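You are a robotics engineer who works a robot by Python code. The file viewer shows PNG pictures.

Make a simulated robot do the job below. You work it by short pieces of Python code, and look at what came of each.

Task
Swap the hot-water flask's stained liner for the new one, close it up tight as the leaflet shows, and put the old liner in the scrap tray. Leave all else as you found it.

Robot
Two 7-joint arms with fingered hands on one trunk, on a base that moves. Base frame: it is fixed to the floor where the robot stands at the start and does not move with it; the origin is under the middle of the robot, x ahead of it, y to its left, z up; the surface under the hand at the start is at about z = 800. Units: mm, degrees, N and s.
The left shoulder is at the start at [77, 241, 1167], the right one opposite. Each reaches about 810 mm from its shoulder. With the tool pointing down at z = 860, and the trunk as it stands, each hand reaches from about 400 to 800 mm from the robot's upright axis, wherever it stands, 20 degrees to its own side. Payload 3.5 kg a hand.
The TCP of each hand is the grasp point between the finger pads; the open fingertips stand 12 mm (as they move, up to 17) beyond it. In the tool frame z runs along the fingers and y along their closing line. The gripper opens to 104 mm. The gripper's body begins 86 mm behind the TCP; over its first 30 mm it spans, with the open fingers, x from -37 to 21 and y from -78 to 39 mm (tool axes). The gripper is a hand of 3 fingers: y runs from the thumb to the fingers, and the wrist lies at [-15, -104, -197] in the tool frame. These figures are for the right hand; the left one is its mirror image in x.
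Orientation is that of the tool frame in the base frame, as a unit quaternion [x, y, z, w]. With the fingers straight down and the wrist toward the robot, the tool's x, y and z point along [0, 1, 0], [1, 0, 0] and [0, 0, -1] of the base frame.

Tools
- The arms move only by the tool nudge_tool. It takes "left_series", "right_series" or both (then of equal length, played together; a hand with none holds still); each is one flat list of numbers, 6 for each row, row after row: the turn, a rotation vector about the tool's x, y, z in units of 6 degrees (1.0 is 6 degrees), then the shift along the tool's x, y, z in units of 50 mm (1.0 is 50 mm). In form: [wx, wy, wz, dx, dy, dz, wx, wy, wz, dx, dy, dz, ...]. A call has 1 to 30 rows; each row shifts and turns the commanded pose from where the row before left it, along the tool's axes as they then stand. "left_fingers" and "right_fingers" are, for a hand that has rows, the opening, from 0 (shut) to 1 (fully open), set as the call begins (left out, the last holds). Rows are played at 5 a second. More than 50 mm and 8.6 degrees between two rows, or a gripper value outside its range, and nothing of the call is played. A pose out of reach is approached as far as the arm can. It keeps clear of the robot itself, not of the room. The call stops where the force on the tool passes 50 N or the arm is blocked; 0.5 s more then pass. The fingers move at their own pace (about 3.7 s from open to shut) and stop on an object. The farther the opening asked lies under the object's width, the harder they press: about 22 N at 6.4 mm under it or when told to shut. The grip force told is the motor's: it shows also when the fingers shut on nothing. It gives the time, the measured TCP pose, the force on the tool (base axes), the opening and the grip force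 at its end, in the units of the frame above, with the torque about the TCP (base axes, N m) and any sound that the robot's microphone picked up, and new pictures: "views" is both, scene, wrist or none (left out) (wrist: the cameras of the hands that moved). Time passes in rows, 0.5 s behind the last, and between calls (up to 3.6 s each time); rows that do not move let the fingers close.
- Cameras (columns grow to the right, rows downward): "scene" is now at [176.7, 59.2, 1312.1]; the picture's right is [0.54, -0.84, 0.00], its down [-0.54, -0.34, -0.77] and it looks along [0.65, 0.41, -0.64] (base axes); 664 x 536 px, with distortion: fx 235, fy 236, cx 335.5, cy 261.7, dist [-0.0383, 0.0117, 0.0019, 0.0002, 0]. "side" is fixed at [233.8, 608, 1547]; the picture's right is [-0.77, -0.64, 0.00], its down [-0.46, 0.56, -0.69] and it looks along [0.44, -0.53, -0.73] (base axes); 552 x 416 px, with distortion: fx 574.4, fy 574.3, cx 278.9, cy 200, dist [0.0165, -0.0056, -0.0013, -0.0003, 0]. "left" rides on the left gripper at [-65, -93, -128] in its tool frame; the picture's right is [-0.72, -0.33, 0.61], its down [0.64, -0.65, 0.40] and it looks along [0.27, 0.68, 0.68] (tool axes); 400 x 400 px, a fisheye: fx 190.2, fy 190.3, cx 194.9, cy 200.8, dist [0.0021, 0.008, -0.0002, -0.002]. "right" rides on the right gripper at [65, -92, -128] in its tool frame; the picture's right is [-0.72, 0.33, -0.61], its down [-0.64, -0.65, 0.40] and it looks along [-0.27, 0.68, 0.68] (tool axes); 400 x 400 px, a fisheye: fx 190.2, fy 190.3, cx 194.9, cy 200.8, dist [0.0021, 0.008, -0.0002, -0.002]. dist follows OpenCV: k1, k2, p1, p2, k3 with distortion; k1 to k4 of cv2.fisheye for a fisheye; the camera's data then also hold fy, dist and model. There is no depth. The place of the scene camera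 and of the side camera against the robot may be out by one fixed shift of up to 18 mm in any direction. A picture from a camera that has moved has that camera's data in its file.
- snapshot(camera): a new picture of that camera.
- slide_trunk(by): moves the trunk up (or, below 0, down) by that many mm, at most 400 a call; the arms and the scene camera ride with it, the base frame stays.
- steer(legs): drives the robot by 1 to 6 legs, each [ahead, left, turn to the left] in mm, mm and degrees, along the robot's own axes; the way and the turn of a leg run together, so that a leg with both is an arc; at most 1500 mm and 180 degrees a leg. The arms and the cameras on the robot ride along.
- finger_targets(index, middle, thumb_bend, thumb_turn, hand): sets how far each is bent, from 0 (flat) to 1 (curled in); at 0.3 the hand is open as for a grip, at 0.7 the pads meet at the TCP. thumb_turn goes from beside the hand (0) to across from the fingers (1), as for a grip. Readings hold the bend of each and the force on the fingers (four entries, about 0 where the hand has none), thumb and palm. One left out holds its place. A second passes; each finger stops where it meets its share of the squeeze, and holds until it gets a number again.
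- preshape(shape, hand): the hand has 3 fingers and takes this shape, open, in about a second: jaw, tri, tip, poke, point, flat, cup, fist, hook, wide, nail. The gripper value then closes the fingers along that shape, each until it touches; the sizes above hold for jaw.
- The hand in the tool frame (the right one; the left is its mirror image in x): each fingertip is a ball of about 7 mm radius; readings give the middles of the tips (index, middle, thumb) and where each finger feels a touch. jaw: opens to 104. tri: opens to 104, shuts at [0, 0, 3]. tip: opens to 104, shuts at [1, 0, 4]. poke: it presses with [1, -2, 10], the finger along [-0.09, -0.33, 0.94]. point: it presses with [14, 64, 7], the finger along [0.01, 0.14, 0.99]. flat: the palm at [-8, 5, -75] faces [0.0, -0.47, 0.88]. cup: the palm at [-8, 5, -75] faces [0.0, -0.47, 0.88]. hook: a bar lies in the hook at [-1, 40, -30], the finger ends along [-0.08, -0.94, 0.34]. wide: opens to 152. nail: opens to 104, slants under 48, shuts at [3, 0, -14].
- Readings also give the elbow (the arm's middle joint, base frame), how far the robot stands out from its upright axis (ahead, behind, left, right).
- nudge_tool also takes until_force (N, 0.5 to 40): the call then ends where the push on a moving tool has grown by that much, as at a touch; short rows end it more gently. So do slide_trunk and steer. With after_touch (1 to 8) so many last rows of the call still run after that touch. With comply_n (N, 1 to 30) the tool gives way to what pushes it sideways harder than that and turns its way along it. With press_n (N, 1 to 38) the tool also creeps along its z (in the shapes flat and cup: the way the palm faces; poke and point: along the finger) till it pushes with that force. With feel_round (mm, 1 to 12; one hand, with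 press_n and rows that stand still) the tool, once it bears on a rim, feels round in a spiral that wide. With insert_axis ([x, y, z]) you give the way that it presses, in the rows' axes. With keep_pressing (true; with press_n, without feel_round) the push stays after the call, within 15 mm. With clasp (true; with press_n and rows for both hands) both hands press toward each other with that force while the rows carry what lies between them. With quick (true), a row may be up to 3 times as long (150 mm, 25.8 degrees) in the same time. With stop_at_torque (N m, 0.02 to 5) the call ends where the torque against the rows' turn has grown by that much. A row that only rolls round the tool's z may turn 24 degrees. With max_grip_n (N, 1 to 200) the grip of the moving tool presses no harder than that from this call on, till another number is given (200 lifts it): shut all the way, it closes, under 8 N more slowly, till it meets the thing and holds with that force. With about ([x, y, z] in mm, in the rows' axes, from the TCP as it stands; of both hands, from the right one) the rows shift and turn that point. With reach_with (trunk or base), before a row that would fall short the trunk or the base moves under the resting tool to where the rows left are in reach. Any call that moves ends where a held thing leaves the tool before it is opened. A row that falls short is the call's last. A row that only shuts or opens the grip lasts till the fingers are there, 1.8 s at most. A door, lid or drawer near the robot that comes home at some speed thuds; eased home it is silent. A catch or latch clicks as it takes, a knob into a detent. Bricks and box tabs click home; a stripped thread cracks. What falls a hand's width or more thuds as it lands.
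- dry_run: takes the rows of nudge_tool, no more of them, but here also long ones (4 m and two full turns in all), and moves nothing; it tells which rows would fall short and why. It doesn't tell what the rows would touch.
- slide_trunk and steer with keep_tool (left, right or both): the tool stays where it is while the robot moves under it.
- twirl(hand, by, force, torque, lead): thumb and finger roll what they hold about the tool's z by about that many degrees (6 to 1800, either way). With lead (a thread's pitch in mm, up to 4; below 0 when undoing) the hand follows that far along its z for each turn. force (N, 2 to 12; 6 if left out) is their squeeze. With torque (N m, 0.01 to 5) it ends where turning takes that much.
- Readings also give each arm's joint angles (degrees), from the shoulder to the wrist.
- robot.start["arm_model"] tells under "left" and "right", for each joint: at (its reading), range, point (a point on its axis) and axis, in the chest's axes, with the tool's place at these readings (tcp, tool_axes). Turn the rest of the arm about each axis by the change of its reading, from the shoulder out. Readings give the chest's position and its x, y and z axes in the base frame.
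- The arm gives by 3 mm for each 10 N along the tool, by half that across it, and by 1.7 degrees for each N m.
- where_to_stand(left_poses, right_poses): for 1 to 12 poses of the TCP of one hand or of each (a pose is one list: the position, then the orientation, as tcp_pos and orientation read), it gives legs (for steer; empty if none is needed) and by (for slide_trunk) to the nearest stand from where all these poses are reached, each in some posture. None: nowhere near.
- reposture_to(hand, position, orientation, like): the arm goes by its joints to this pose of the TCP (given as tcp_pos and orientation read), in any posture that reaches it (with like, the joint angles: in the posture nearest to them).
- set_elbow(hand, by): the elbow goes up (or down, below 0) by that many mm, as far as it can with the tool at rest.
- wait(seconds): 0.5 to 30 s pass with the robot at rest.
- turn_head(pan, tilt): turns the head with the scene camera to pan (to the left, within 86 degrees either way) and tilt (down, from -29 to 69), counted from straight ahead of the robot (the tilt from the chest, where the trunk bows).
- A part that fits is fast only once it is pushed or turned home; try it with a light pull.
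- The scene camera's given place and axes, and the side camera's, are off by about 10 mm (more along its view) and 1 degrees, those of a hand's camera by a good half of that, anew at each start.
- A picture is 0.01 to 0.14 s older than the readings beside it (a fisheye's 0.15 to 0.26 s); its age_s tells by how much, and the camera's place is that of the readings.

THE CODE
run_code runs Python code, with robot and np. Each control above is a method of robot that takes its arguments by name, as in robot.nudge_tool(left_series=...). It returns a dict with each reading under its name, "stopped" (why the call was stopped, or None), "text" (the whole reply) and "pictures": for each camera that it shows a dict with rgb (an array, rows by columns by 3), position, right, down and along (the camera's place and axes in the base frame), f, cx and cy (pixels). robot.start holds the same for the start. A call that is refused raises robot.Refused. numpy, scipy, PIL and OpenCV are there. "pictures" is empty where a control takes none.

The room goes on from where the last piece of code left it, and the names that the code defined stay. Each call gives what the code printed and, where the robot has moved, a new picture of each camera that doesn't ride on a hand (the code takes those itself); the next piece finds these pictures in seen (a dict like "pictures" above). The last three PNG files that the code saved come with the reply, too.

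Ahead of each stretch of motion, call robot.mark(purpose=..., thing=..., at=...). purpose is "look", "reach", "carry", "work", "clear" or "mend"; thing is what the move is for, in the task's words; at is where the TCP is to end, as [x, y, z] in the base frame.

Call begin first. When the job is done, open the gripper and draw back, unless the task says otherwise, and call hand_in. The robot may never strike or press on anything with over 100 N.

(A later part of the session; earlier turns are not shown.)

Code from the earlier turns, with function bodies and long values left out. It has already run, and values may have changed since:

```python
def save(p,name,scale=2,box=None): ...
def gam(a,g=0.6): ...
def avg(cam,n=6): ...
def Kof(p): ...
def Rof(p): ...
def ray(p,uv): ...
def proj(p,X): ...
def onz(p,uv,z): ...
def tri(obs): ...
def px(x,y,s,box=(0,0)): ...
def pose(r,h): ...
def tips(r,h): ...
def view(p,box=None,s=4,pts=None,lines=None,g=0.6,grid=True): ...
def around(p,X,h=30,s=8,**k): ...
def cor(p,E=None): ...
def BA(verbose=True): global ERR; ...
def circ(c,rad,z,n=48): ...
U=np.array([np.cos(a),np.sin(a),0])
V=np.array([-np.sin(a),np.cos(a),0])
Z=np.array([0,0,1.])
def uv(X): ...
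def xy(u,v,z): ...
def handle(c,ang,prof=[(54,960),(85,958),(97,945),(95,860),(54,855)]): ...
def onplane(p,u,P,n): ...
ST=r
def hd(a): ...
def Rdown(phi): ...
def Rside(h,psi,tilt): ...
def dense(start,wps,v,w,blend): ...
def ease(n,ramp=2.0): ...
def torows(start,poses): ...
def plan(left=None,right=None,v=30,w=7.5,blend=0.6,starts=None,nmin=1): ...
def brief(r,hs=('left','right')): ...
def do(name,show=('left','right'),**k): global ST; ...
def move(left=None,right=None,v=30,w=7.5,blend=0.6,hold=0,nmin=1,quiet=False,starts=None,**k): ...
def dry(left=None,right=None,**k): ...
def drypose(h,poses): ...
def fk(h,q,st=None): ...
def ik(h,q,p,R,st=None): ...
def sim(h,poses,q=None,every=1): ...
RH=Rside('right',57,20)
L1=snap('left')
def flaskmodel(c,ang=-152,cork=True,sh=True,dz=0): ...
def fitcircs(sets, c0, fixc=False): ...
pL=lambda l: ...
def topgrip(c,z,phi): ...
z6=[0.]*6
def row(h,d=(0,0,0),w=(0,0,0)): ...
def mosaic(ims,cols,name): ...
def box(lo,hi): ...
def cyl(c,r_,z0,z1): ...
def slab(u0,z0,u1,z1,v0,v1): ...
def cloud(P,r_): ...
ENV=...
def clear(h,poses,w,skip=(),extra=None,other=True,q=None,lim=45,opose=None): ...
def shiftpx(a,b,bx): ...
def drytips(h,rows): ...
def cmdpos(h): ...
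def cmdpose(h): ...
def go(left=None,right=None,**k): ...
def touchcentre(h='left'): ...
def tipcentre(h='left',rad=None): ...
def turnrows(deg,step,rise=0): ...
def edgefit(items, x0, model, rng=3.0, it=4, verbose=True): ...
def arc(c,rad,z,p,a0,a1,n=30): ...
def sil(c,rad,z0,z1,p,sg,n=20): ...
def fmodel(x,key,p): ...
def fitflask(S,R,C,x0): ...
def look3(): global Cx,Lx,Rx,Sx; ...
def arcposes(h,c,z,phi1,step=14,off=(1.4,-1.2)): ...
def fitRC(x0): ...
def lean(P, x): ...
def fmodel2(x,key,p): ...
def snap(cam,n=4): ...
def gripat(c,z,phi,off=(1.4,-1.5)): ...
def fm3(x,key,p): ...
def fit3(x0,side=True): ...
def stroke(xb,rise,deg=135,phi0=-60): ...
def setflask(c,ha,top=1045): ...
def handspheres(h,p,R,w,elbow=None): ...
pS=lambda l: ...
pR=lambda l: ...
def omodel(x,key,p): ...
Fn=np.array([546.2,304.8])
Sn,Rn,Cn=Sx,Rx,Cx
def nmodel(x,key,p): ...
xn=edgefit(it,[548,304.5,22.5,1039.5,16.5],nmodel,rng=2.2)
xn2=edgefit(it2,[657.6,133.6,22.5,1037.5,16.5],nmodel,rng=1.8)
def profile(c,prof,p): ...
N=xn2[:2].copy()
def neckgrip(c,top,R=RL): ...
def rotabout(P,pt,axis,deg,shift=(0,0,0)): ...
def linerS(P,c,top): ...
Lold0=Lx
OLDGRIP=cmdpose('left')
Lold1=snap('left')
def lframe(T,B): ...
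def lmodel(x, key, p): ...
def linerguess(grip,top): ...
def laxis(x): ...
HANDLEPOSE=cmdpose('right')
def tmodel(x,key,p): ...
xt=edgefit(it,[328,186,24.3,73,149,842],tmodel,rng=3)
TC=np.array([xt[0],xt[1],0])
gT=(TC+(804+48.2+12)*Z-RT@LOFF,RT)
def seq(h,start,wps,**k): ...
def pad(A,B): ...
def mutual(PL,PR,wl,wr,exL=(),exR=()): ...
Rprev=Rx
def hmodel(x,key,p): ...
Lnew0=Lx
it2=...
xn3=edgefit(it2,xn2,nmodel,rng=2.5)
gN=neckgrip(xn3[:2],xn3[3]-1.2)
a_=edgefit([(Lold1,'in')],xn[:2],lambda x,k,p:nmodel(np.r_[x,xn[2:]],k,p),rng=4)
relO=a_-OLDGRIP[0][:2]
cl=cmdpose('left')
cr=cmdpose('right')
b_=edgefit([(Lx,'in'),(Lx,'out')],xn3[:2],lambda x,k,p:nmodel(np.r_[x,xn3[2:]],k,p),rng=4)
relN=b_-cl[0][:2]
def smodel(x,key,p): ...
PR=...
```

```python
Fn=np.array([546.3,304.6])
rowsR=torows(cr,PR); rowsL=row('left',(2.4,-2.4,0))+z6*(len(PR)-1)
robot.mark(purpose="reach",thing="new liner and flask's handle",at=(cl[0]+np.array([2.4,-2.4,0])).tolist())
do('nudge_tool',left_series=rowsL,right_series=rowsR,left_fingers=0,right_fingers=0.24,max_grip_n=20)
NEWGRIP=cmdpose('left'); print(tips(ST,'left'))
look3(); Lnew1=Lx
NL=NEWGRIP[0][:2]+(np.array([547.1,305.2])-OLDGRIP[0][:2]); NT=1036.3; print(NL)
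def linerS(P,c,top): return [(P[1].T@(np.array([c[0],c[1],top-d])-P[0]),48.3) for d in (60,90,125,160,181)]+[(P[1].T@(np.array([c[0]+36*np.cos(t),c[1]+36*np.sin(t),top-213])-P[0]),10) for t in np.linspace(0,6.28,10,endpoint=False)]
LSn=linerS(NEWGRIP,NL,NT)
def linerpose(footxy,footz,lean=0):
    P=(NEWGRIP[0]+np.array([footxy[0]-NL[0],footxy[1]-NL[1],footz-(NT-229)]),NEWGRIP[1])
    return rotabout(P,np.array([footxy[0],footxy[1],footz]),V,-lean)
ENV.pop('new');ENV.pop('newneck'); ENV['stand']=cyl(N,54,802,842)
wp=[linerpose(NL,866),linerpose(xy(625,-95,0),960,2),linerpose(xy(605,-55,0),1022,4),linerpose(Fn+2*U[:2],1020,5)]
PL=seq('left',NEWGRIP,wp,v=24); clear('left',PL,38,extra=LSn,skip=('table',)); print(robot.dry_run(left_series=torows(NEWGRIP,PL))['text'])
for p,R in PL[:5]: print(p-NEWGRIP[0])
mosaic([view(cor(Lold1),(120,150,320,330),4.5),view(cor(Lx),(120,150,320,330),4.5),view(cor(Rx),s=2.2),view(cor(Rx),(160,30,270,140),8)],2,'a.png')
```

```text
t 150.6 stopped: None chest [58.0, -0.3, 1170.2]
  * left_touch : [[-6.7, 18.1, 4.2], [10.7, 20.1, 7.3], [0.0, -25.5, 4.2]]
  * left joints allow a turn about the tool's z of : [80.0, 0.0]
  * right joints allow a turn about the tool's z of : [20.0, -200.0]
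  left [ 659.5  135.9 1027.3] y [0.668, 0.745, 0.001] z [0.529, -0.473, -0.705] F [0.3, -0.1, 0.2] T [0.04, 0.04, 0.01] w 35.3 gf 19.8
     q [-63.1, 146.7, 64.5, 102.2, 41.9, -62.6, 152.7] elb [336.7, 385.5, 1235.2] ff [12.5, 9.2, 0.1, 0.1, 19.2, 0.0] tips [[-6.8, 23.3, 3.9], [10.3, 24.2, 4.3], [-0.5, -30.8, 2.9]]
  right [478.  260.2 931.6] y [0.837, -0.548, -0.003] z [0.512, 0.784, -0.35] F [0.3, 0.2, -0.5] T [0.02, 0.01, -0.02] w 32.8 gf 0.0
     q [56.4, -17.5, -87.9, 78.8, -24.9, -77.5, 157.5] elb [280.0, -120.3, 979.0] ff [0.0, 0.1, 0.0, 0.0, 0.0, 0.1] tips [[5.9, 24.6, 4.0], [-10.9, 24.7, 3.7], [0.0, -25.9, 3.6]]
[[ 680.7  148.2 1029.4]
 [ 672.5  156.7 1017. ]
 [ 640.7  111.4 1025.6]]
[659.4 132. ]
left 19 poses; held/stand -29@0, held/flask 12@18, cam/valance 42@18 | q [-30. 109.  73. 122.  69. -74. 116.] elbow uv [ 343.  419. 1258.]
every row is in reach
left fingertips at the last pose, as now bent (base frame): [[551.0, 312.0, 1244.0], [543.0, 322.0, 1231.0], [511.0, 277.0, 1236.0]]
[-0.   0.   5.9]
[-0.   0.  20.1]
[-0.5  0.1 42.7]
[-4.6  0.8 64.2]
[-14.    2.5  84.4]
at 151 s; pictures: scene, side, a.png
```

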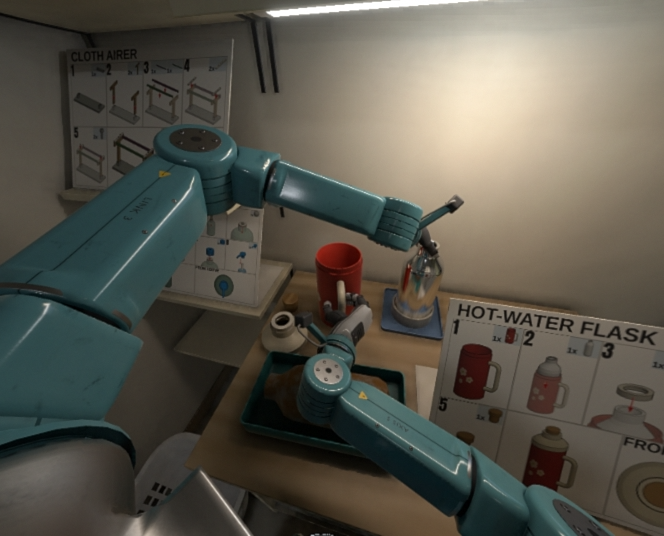

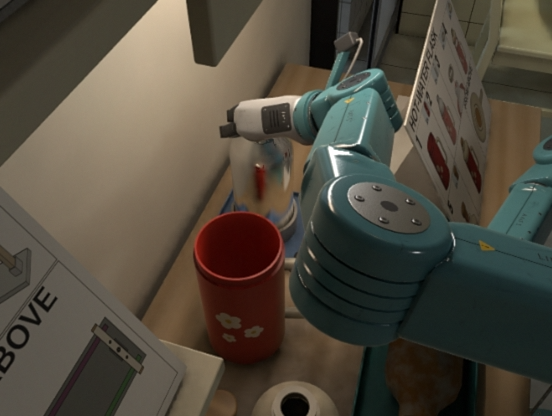

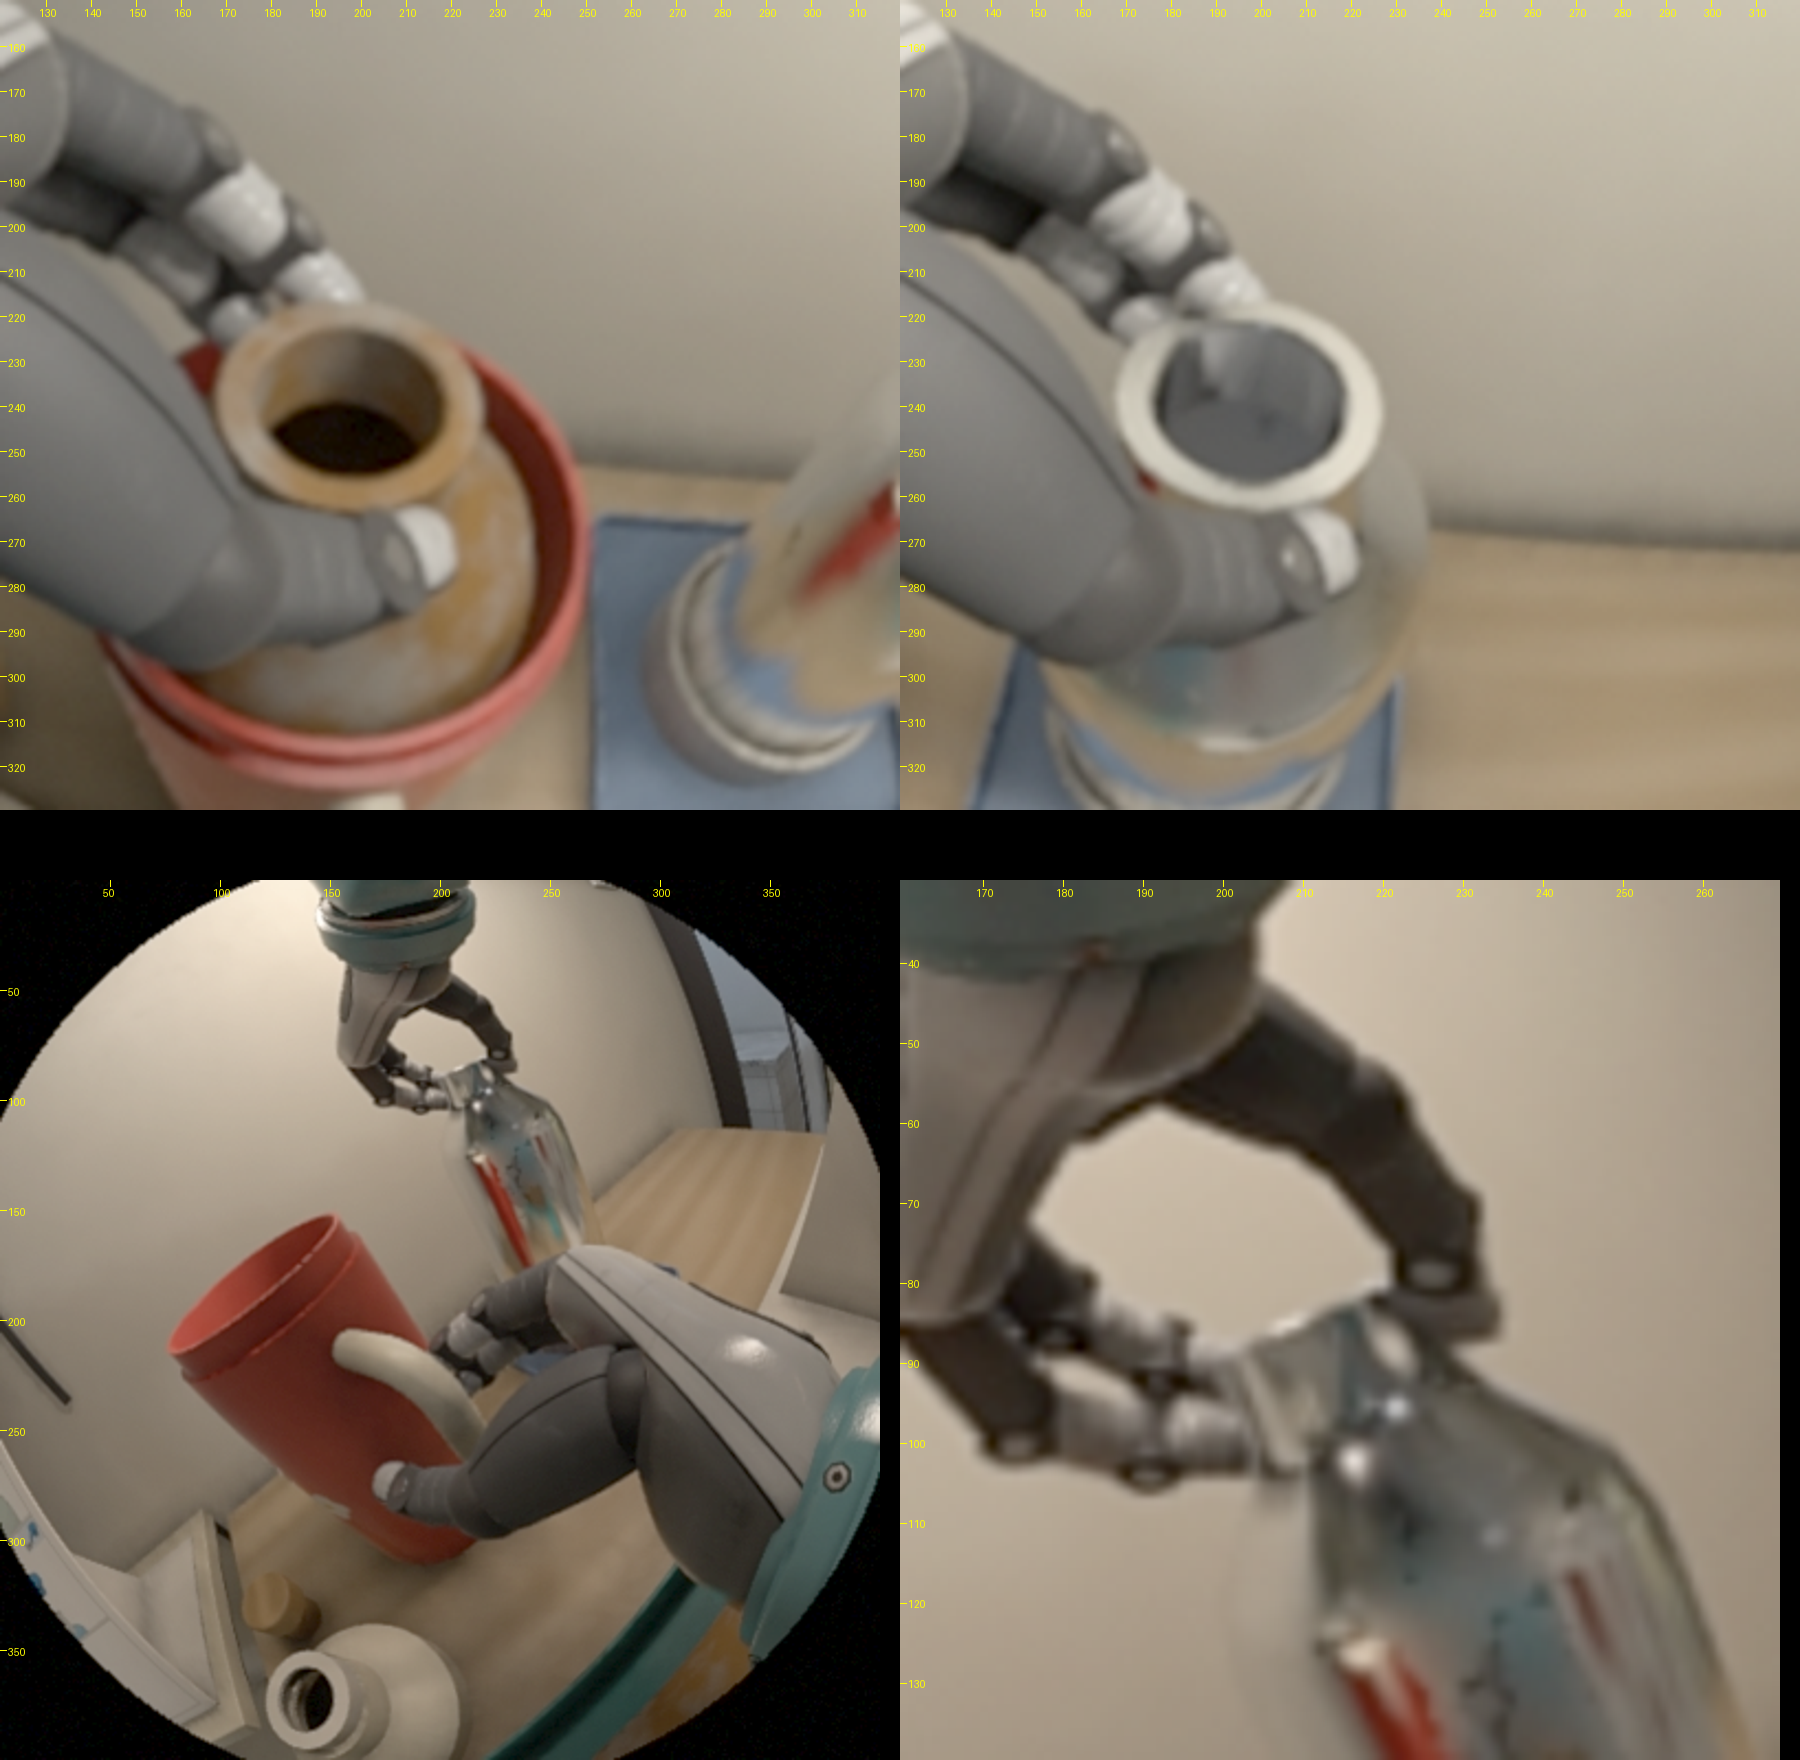

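```python
robot.mark(purpose="carry",thing="new liner",at=linerpose(Fn,810.5)[0].tolist())
do('nudge_tool',show=('left',),left_series=row('left',(0,0,2.5))+row('left',(0,0,5))*4+z6*2,until_force=9)
look3()
print(shiftpx(Lnew1,Lx,(170,215,228,262)))
mosaic([view(cor(Lnew1),(120,150,320,380),4),view(cor(Lx),(120,150,320,380),4),view(cor(Cx),(370,220,470,345),6)],3,'a.png')
```

```text
t 152.1 stopped: None chest [58.3, -0.2, 1170.1]
  * left_mean force : [-0.1, 0.01, -3.15]
  * left_touch : [[-5.5, 19.3, 4.0], [10.6, 20.1, 5.9], [1.3, -24.4, 2.1]]
  * right_mean force : [0.06, 0.34, -0.08]
  * left joints allow a turn about the tool's z of : [80.0, -10.0]
  left [ 659.1  134.9 1049.7] y [0.668, 0.744, -0.001] z [0.528, -0.475, -0.704] F [0.6, -0.1, -3.5] T [-0.03, 0.04, 0.05] w 34.9 gf 19.9
     q [-60.4, 146.4, 65.3, 102.3, 45.2, -63.1, 150.4] elb [331.4, 386.6, 1245.3] ff [12.3, 7.6, 0.1, 0.0, 19.1, 0.1] tips [[-6.8, 23.3, 3.9], [10.1, 25.5, 3.4], [-0.5, -30.8, 2.9]]
(array([-0.5,  0.6], dtype=float32), 0.9373624704793976)
at 152 s; pictures: scene, side, a.png
```

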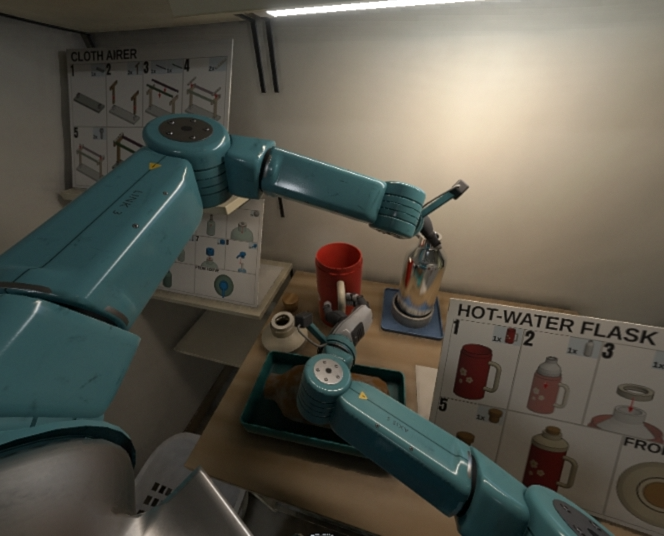

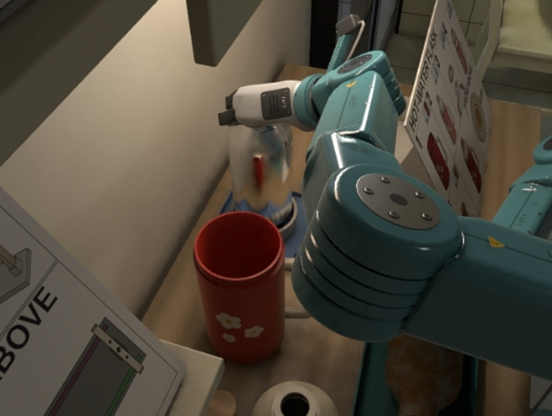

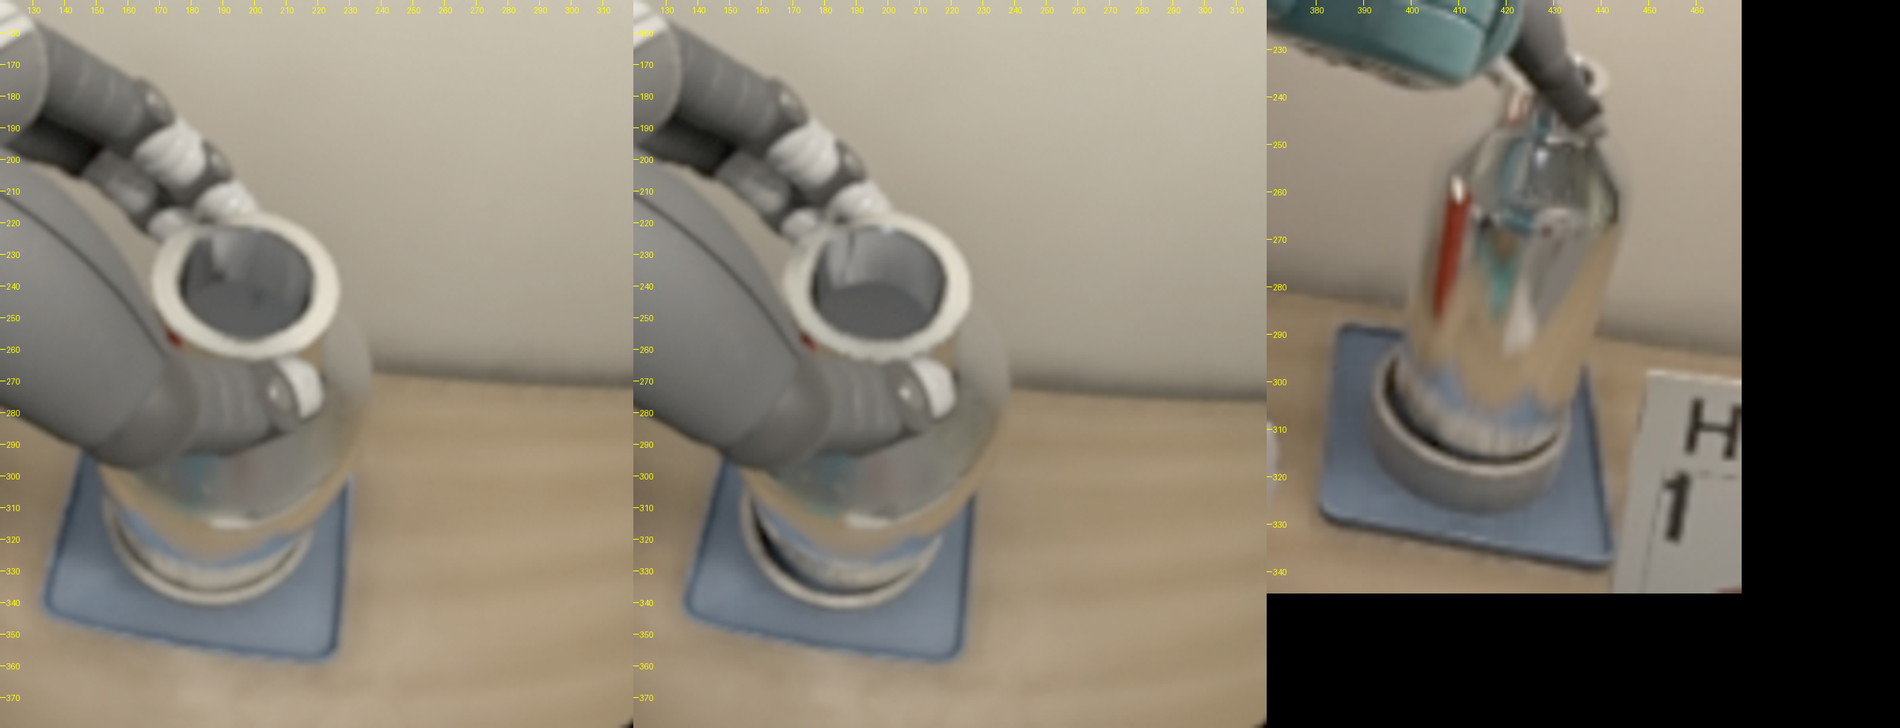

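```python
wp=[linerpose(NL,868),linerpose(xy(625,-95,0),960,2),linerpose(xy(603,-55,0),1024,4),linerpose(Fn+1.5*U[:2],1021,4.5)]
cl=cmdpose('left'); PL=seq('left',cl,wp,v=24); clear('left',PL,38,extra=LSn,skip=('table','stand'))
do('nudge_tool',left_series=torows(cl,PL))
look3()
x0=np.r_[linerguess(NEWGRIP,[*NL,NT-0.5]),48.2,228.6,29]; print(x0)
def outline(x,p): return [lmodel(x,k,p) for k in(('l',60,207),('r',60,207),'foot')]
mosaic([view(cor(p),b,s_,lines=outline(x0,p)+[circ(Fn,50.4,1005.3)]) for p,b,s_ in[(Rx,(0,60,180,240),5),(Sx,(170,130,320,300),5.2),(Cx,(290,150,390,280),6.9),(Lx,(120,200,280,380),5)]],2,'a.png')
```

```text
left 18 poses; held/flask 13@17, cam/valance 39@17 | q [-28. 110.  70. 122.  71. -73. 116.] elbow uv [ 342.  418. 1263.]
t 156.2 stopped: None chest [58.3, -0.2, 1169.9]
  * left_touch : [[-4.7, 19.8, 4.6], [9.8, 20.0, 5.1], [0.8, -24.4, 3.2]]
  * left joints allow a turn about the tool's z of : [60.0, -120.0]
  left [ 531.2  300.  1241.3] y [0.669, 0.741, 0.067] z [0.57, -0.452, -0.686] F [-0.5, 0.1, -2.9] T [0.03, 0.0, 0.02] w 35.1 gf 19.9
     q [-29.5, 110.1, 72.1, 121.1, 70.8, -73.8, 115.6] elb [163.8, 512.9, 1265.7] ff [12.5, 7.4, 0.1, 0.0, 19.8, 0.0] tips [[-4.9, 23.4, 4.3], [11.2, 24.7, 3.4], [0.5, -29.8, 2.9]]
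  right [478.  260.1 931.3] y [0.837, -0.548, -0.003] z [0.512, 0.784, -0.35] F [-0.1, -0.1, 0.7] T [0.0, -0.02, 0.0] w 32.8 gf 0.2
     q [56.4, -17.5, -87.9, 78.9, -24.8, -77.5, 157.5] elb [281.6, -121.8, 977.6] ff [0.0, 0.0, 0.1, 0.0, 0.1, 0.1] tips [[5.9, 24.6, 4.0], [-10.9, 24.7, 3.7], [0.0, -25.9, 3.6]]
[ 531.3  297.  1249.3   13.1    6.1   48.2  228.6   29. ]
at 156 s; pictures: scene, side, a.png
```

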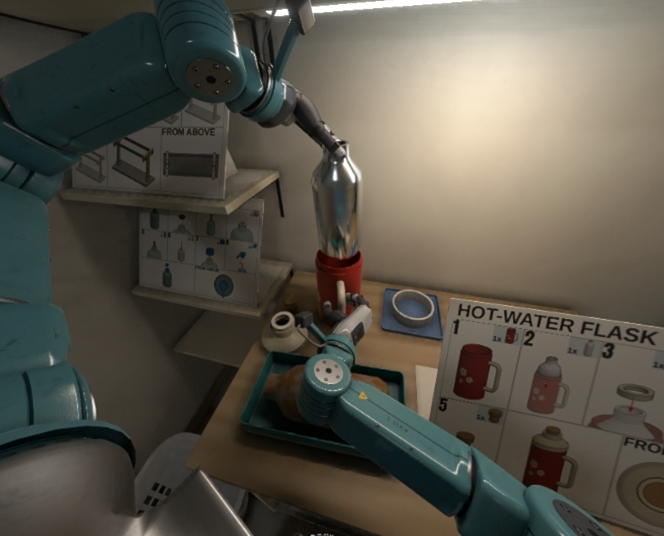

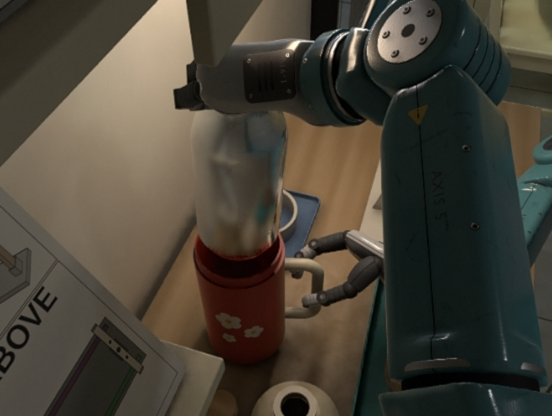

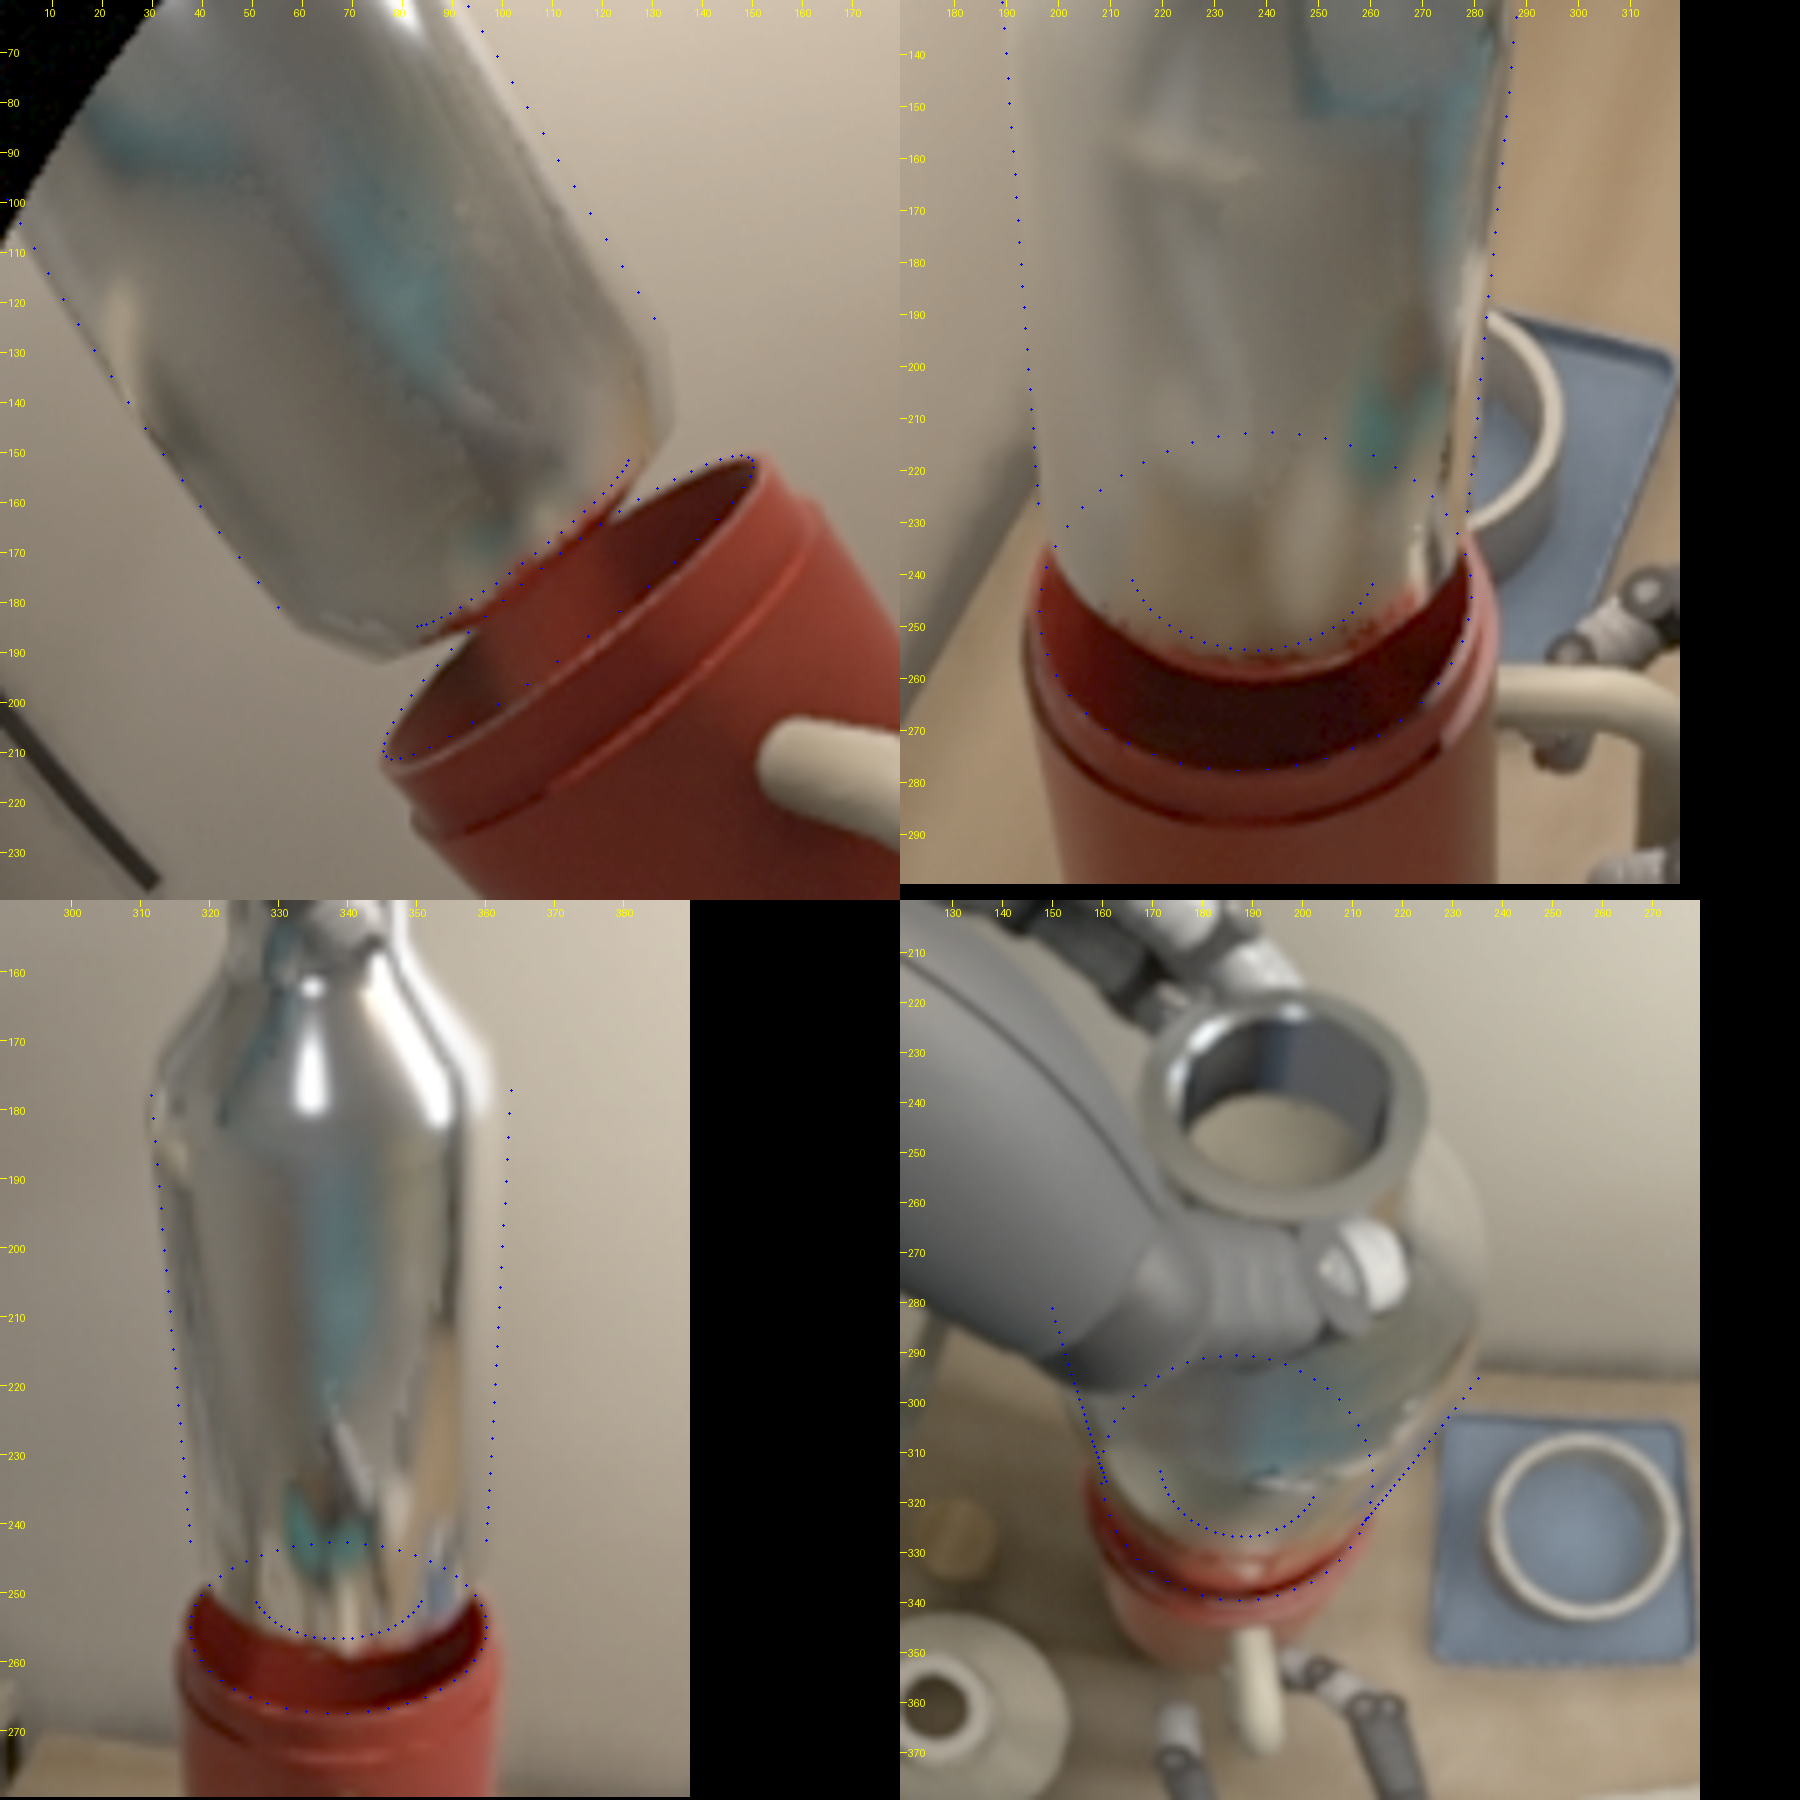

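```python
wp=[linerpose(Fn+0.4*U[:2],980,0.4),linerpose(Fn,962,0)]
cl=cmdpose('left'); PL=seq('left',cl,wp,v=5,w=1); clear('left',PL,38,skip=('table','stand'))
do('nudge_tool',left_series=torows(cl,PL),until_force=3)
look3()
x0=np.r_[linerguess(NEWGRIP,[*NL,NT-1.5]),48.2,228.6,29]; print(x0)
xs=edgefit([(Sx,k) for k in('l','r')]+[(Cx,k) for k in('l','r')]+[(Rx,k) for k in('l','r')],Fn,smodel)
mosaic([view(cor(p),b,s_,lines=outline(x0,p)[:2]+[circ(Fn,50.4,1005.3)]) for p,b,s_ in[(Rx,(0,60,180,240),5),(Sx,(170,130,320,300),5.2)]],2,'a.png')
```

```text
left 15 poses; cam/valance 36@4 | q [-35. 108.  68. 122.  67. -69. 117.] elbow uv [ 349.  419. 1244.]
t 159.5 stopped: None chest [58.3, -0.1, 1169.8]
  * left_touch : [[-5.0, 19.8, 4.0], [10.1, 20.3, 4.3], [0.8, -25.1, 2.9]]
  * left joints allow a turn about the tool's z of : [60.0, -120.0]
  left [ 546.4  307.2 1182.3] y [0.673, 0.74, -0.001] z [0.522, -0.475, -0.708] F [-0.3, -0.7, -3.1] T [0.01, 0.02, -0.02] w 35.1 gf 19.6
     q [-36.1, 108.0, 69.3, 121.3, 67.6, -69.1, 116.6] elb [167.9, 518.4, 1244.6] ff [12.5, 7.8, 0.1, 0.0, 19.8, 0.0] tips [[-4.9, 23.4, 4.3], [11.2, 24.7, 3.4], [0.5, -29.8, 2.9]]
  right [477.9 260.3 931.4] y [0.837, -0.548, -0.003] z [0.512, 0.784, -0.35] F [0.4, 0.7, 0.0] T [0.0, 0.03, 0.02] w 32.8 gf 0.2
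     q [56.4, -17.5, -87.9, 79.0, -24.8, -77.6, 157.5] elb [281.1, -123.7, 978.2] ff [0.0, 0.0, 0.0, 0.0, 0.0, 0.0] tips [[5.9, 24.6, 4.0], [-10.9, 24.7, 3.7], [0.0, -25.9, 3.6]]
[ 547.   304.4 1189.3   -0.4   -0.1   48.2  228.6   29. ]
fit [546.03, 304.68] med 0.21 n 154
at 160 s; pictures: scene, side, a.png
```

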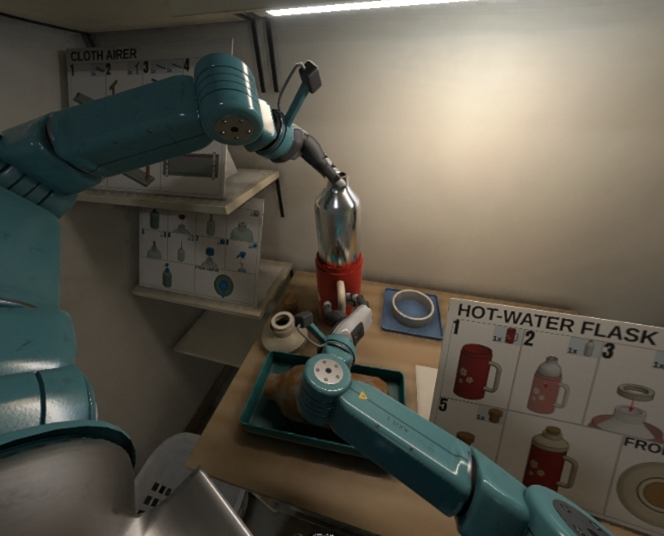

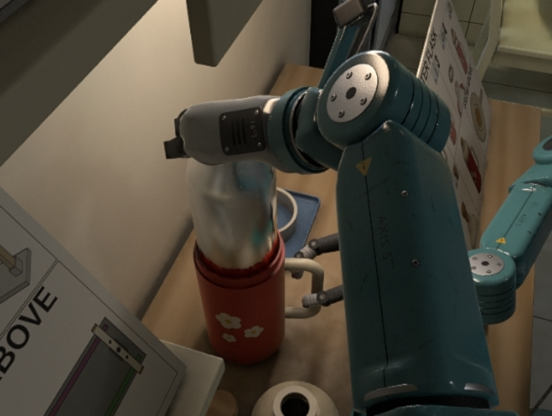

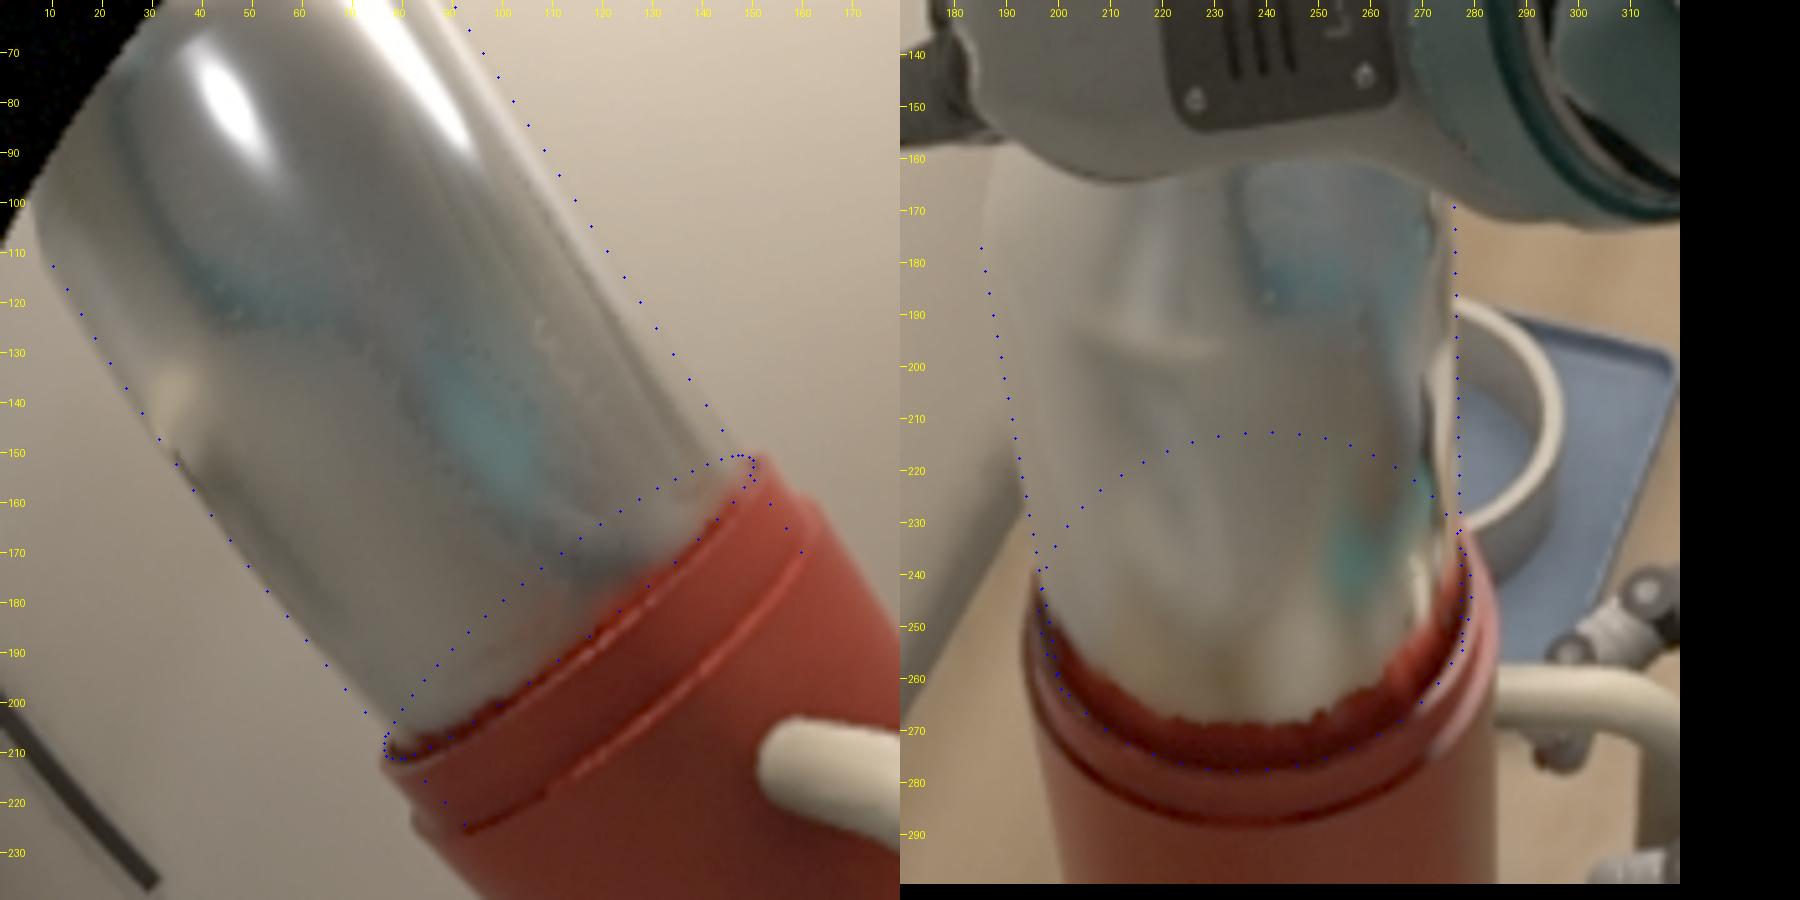

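```python
go(left=[linerpose(Fn+np.array([-0.4,0]),832,0)],v=13)
do('nudge_tool',show=('left',),left_series=row('left',(0,0,-2.5))*11,until_force=5.5)
print(cmdpos('left'))
look3()
mosaic([view(cor(Rx),(20,90,220,270),4.5,lines=[circ(Fn,23,1039.6)]),view(cor(Lx),(120,150,320,330),4.5,lines=[circ(Fn,23,1039.6)])],2,'a.png')
```

```text
t 162.4 stopped: None chest [58.4, -0.1, 1169.7]
  * left_touch : [[-5.7, 19.6, 4.0], [8.9, 19.6, 4.6], [0.7, -25.2, 3.3]]
  * left joints allow a turn about the tool's z of : [360.0, -130.0]
  left [ 545.7  307.1 1052. ] y [0.673, 0.74, -0.001] z [0.522, -0.475, -0.708] F [-0.7, -0.5, -3.1] T [0.01, 0.06, 0.0] w 35.1 gf 19.7
     q [-48.3, 103.9, 57.3, 129.1, 42.8, -58.6, 132.3] elb [164.4, 525.4, 1207.7] ff [12.3, 7.8, 0.1, 0.1, 19.8, 0.0] tips [[-4.9, 23.4, 4.3], [11.2, 24.7, 3.4], [0.5, -29.8, 2.9]]
t 165.1 stopped: stopped in row 11 (left hand): the force on the tool changed by as much as was asked; the commanded pose now lies on the row's line, as far along as the tool got chest [58.1, -0.3, 1170.1]
  * left_touch : [[-5.1, 20.6, 4.1], [9.0, 20.3, 4.7], [1.0, -25.3, 3.6]]
  * left joints allow a turn about the tool's z of : [60.0, -130.0]
  * stopped in row 11 (left hand) : the force on the tool changed by as much as was asked; the commanded pose now lies on the row's line, as far along as the tool got
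  left [ 547.3  307.3 1033.6] y [0.675, 0.738, 0.004] z [0.524, -0.476, -0.706] F [0.1, -0.1, -1.8] T [0.04, -0.04, 0.0] w 35.4 gf 19.7
     q [-46.9, 105.0, 50.9, 129.0, 37.6, -56.1, 136.9] elb [171.2, 526.4, 1208.4] ff [12.6, 7.6, 0.0, 0.0, 19.5, 0.0] tips [[-4.9, 23.4, 4.3], [10.0, 23.8, 4.1], [-1.5, -30.5, 3.0]]
[ 545.8  308.2 1032. ]
at 165 s; pictures: scene, side, a.png
```

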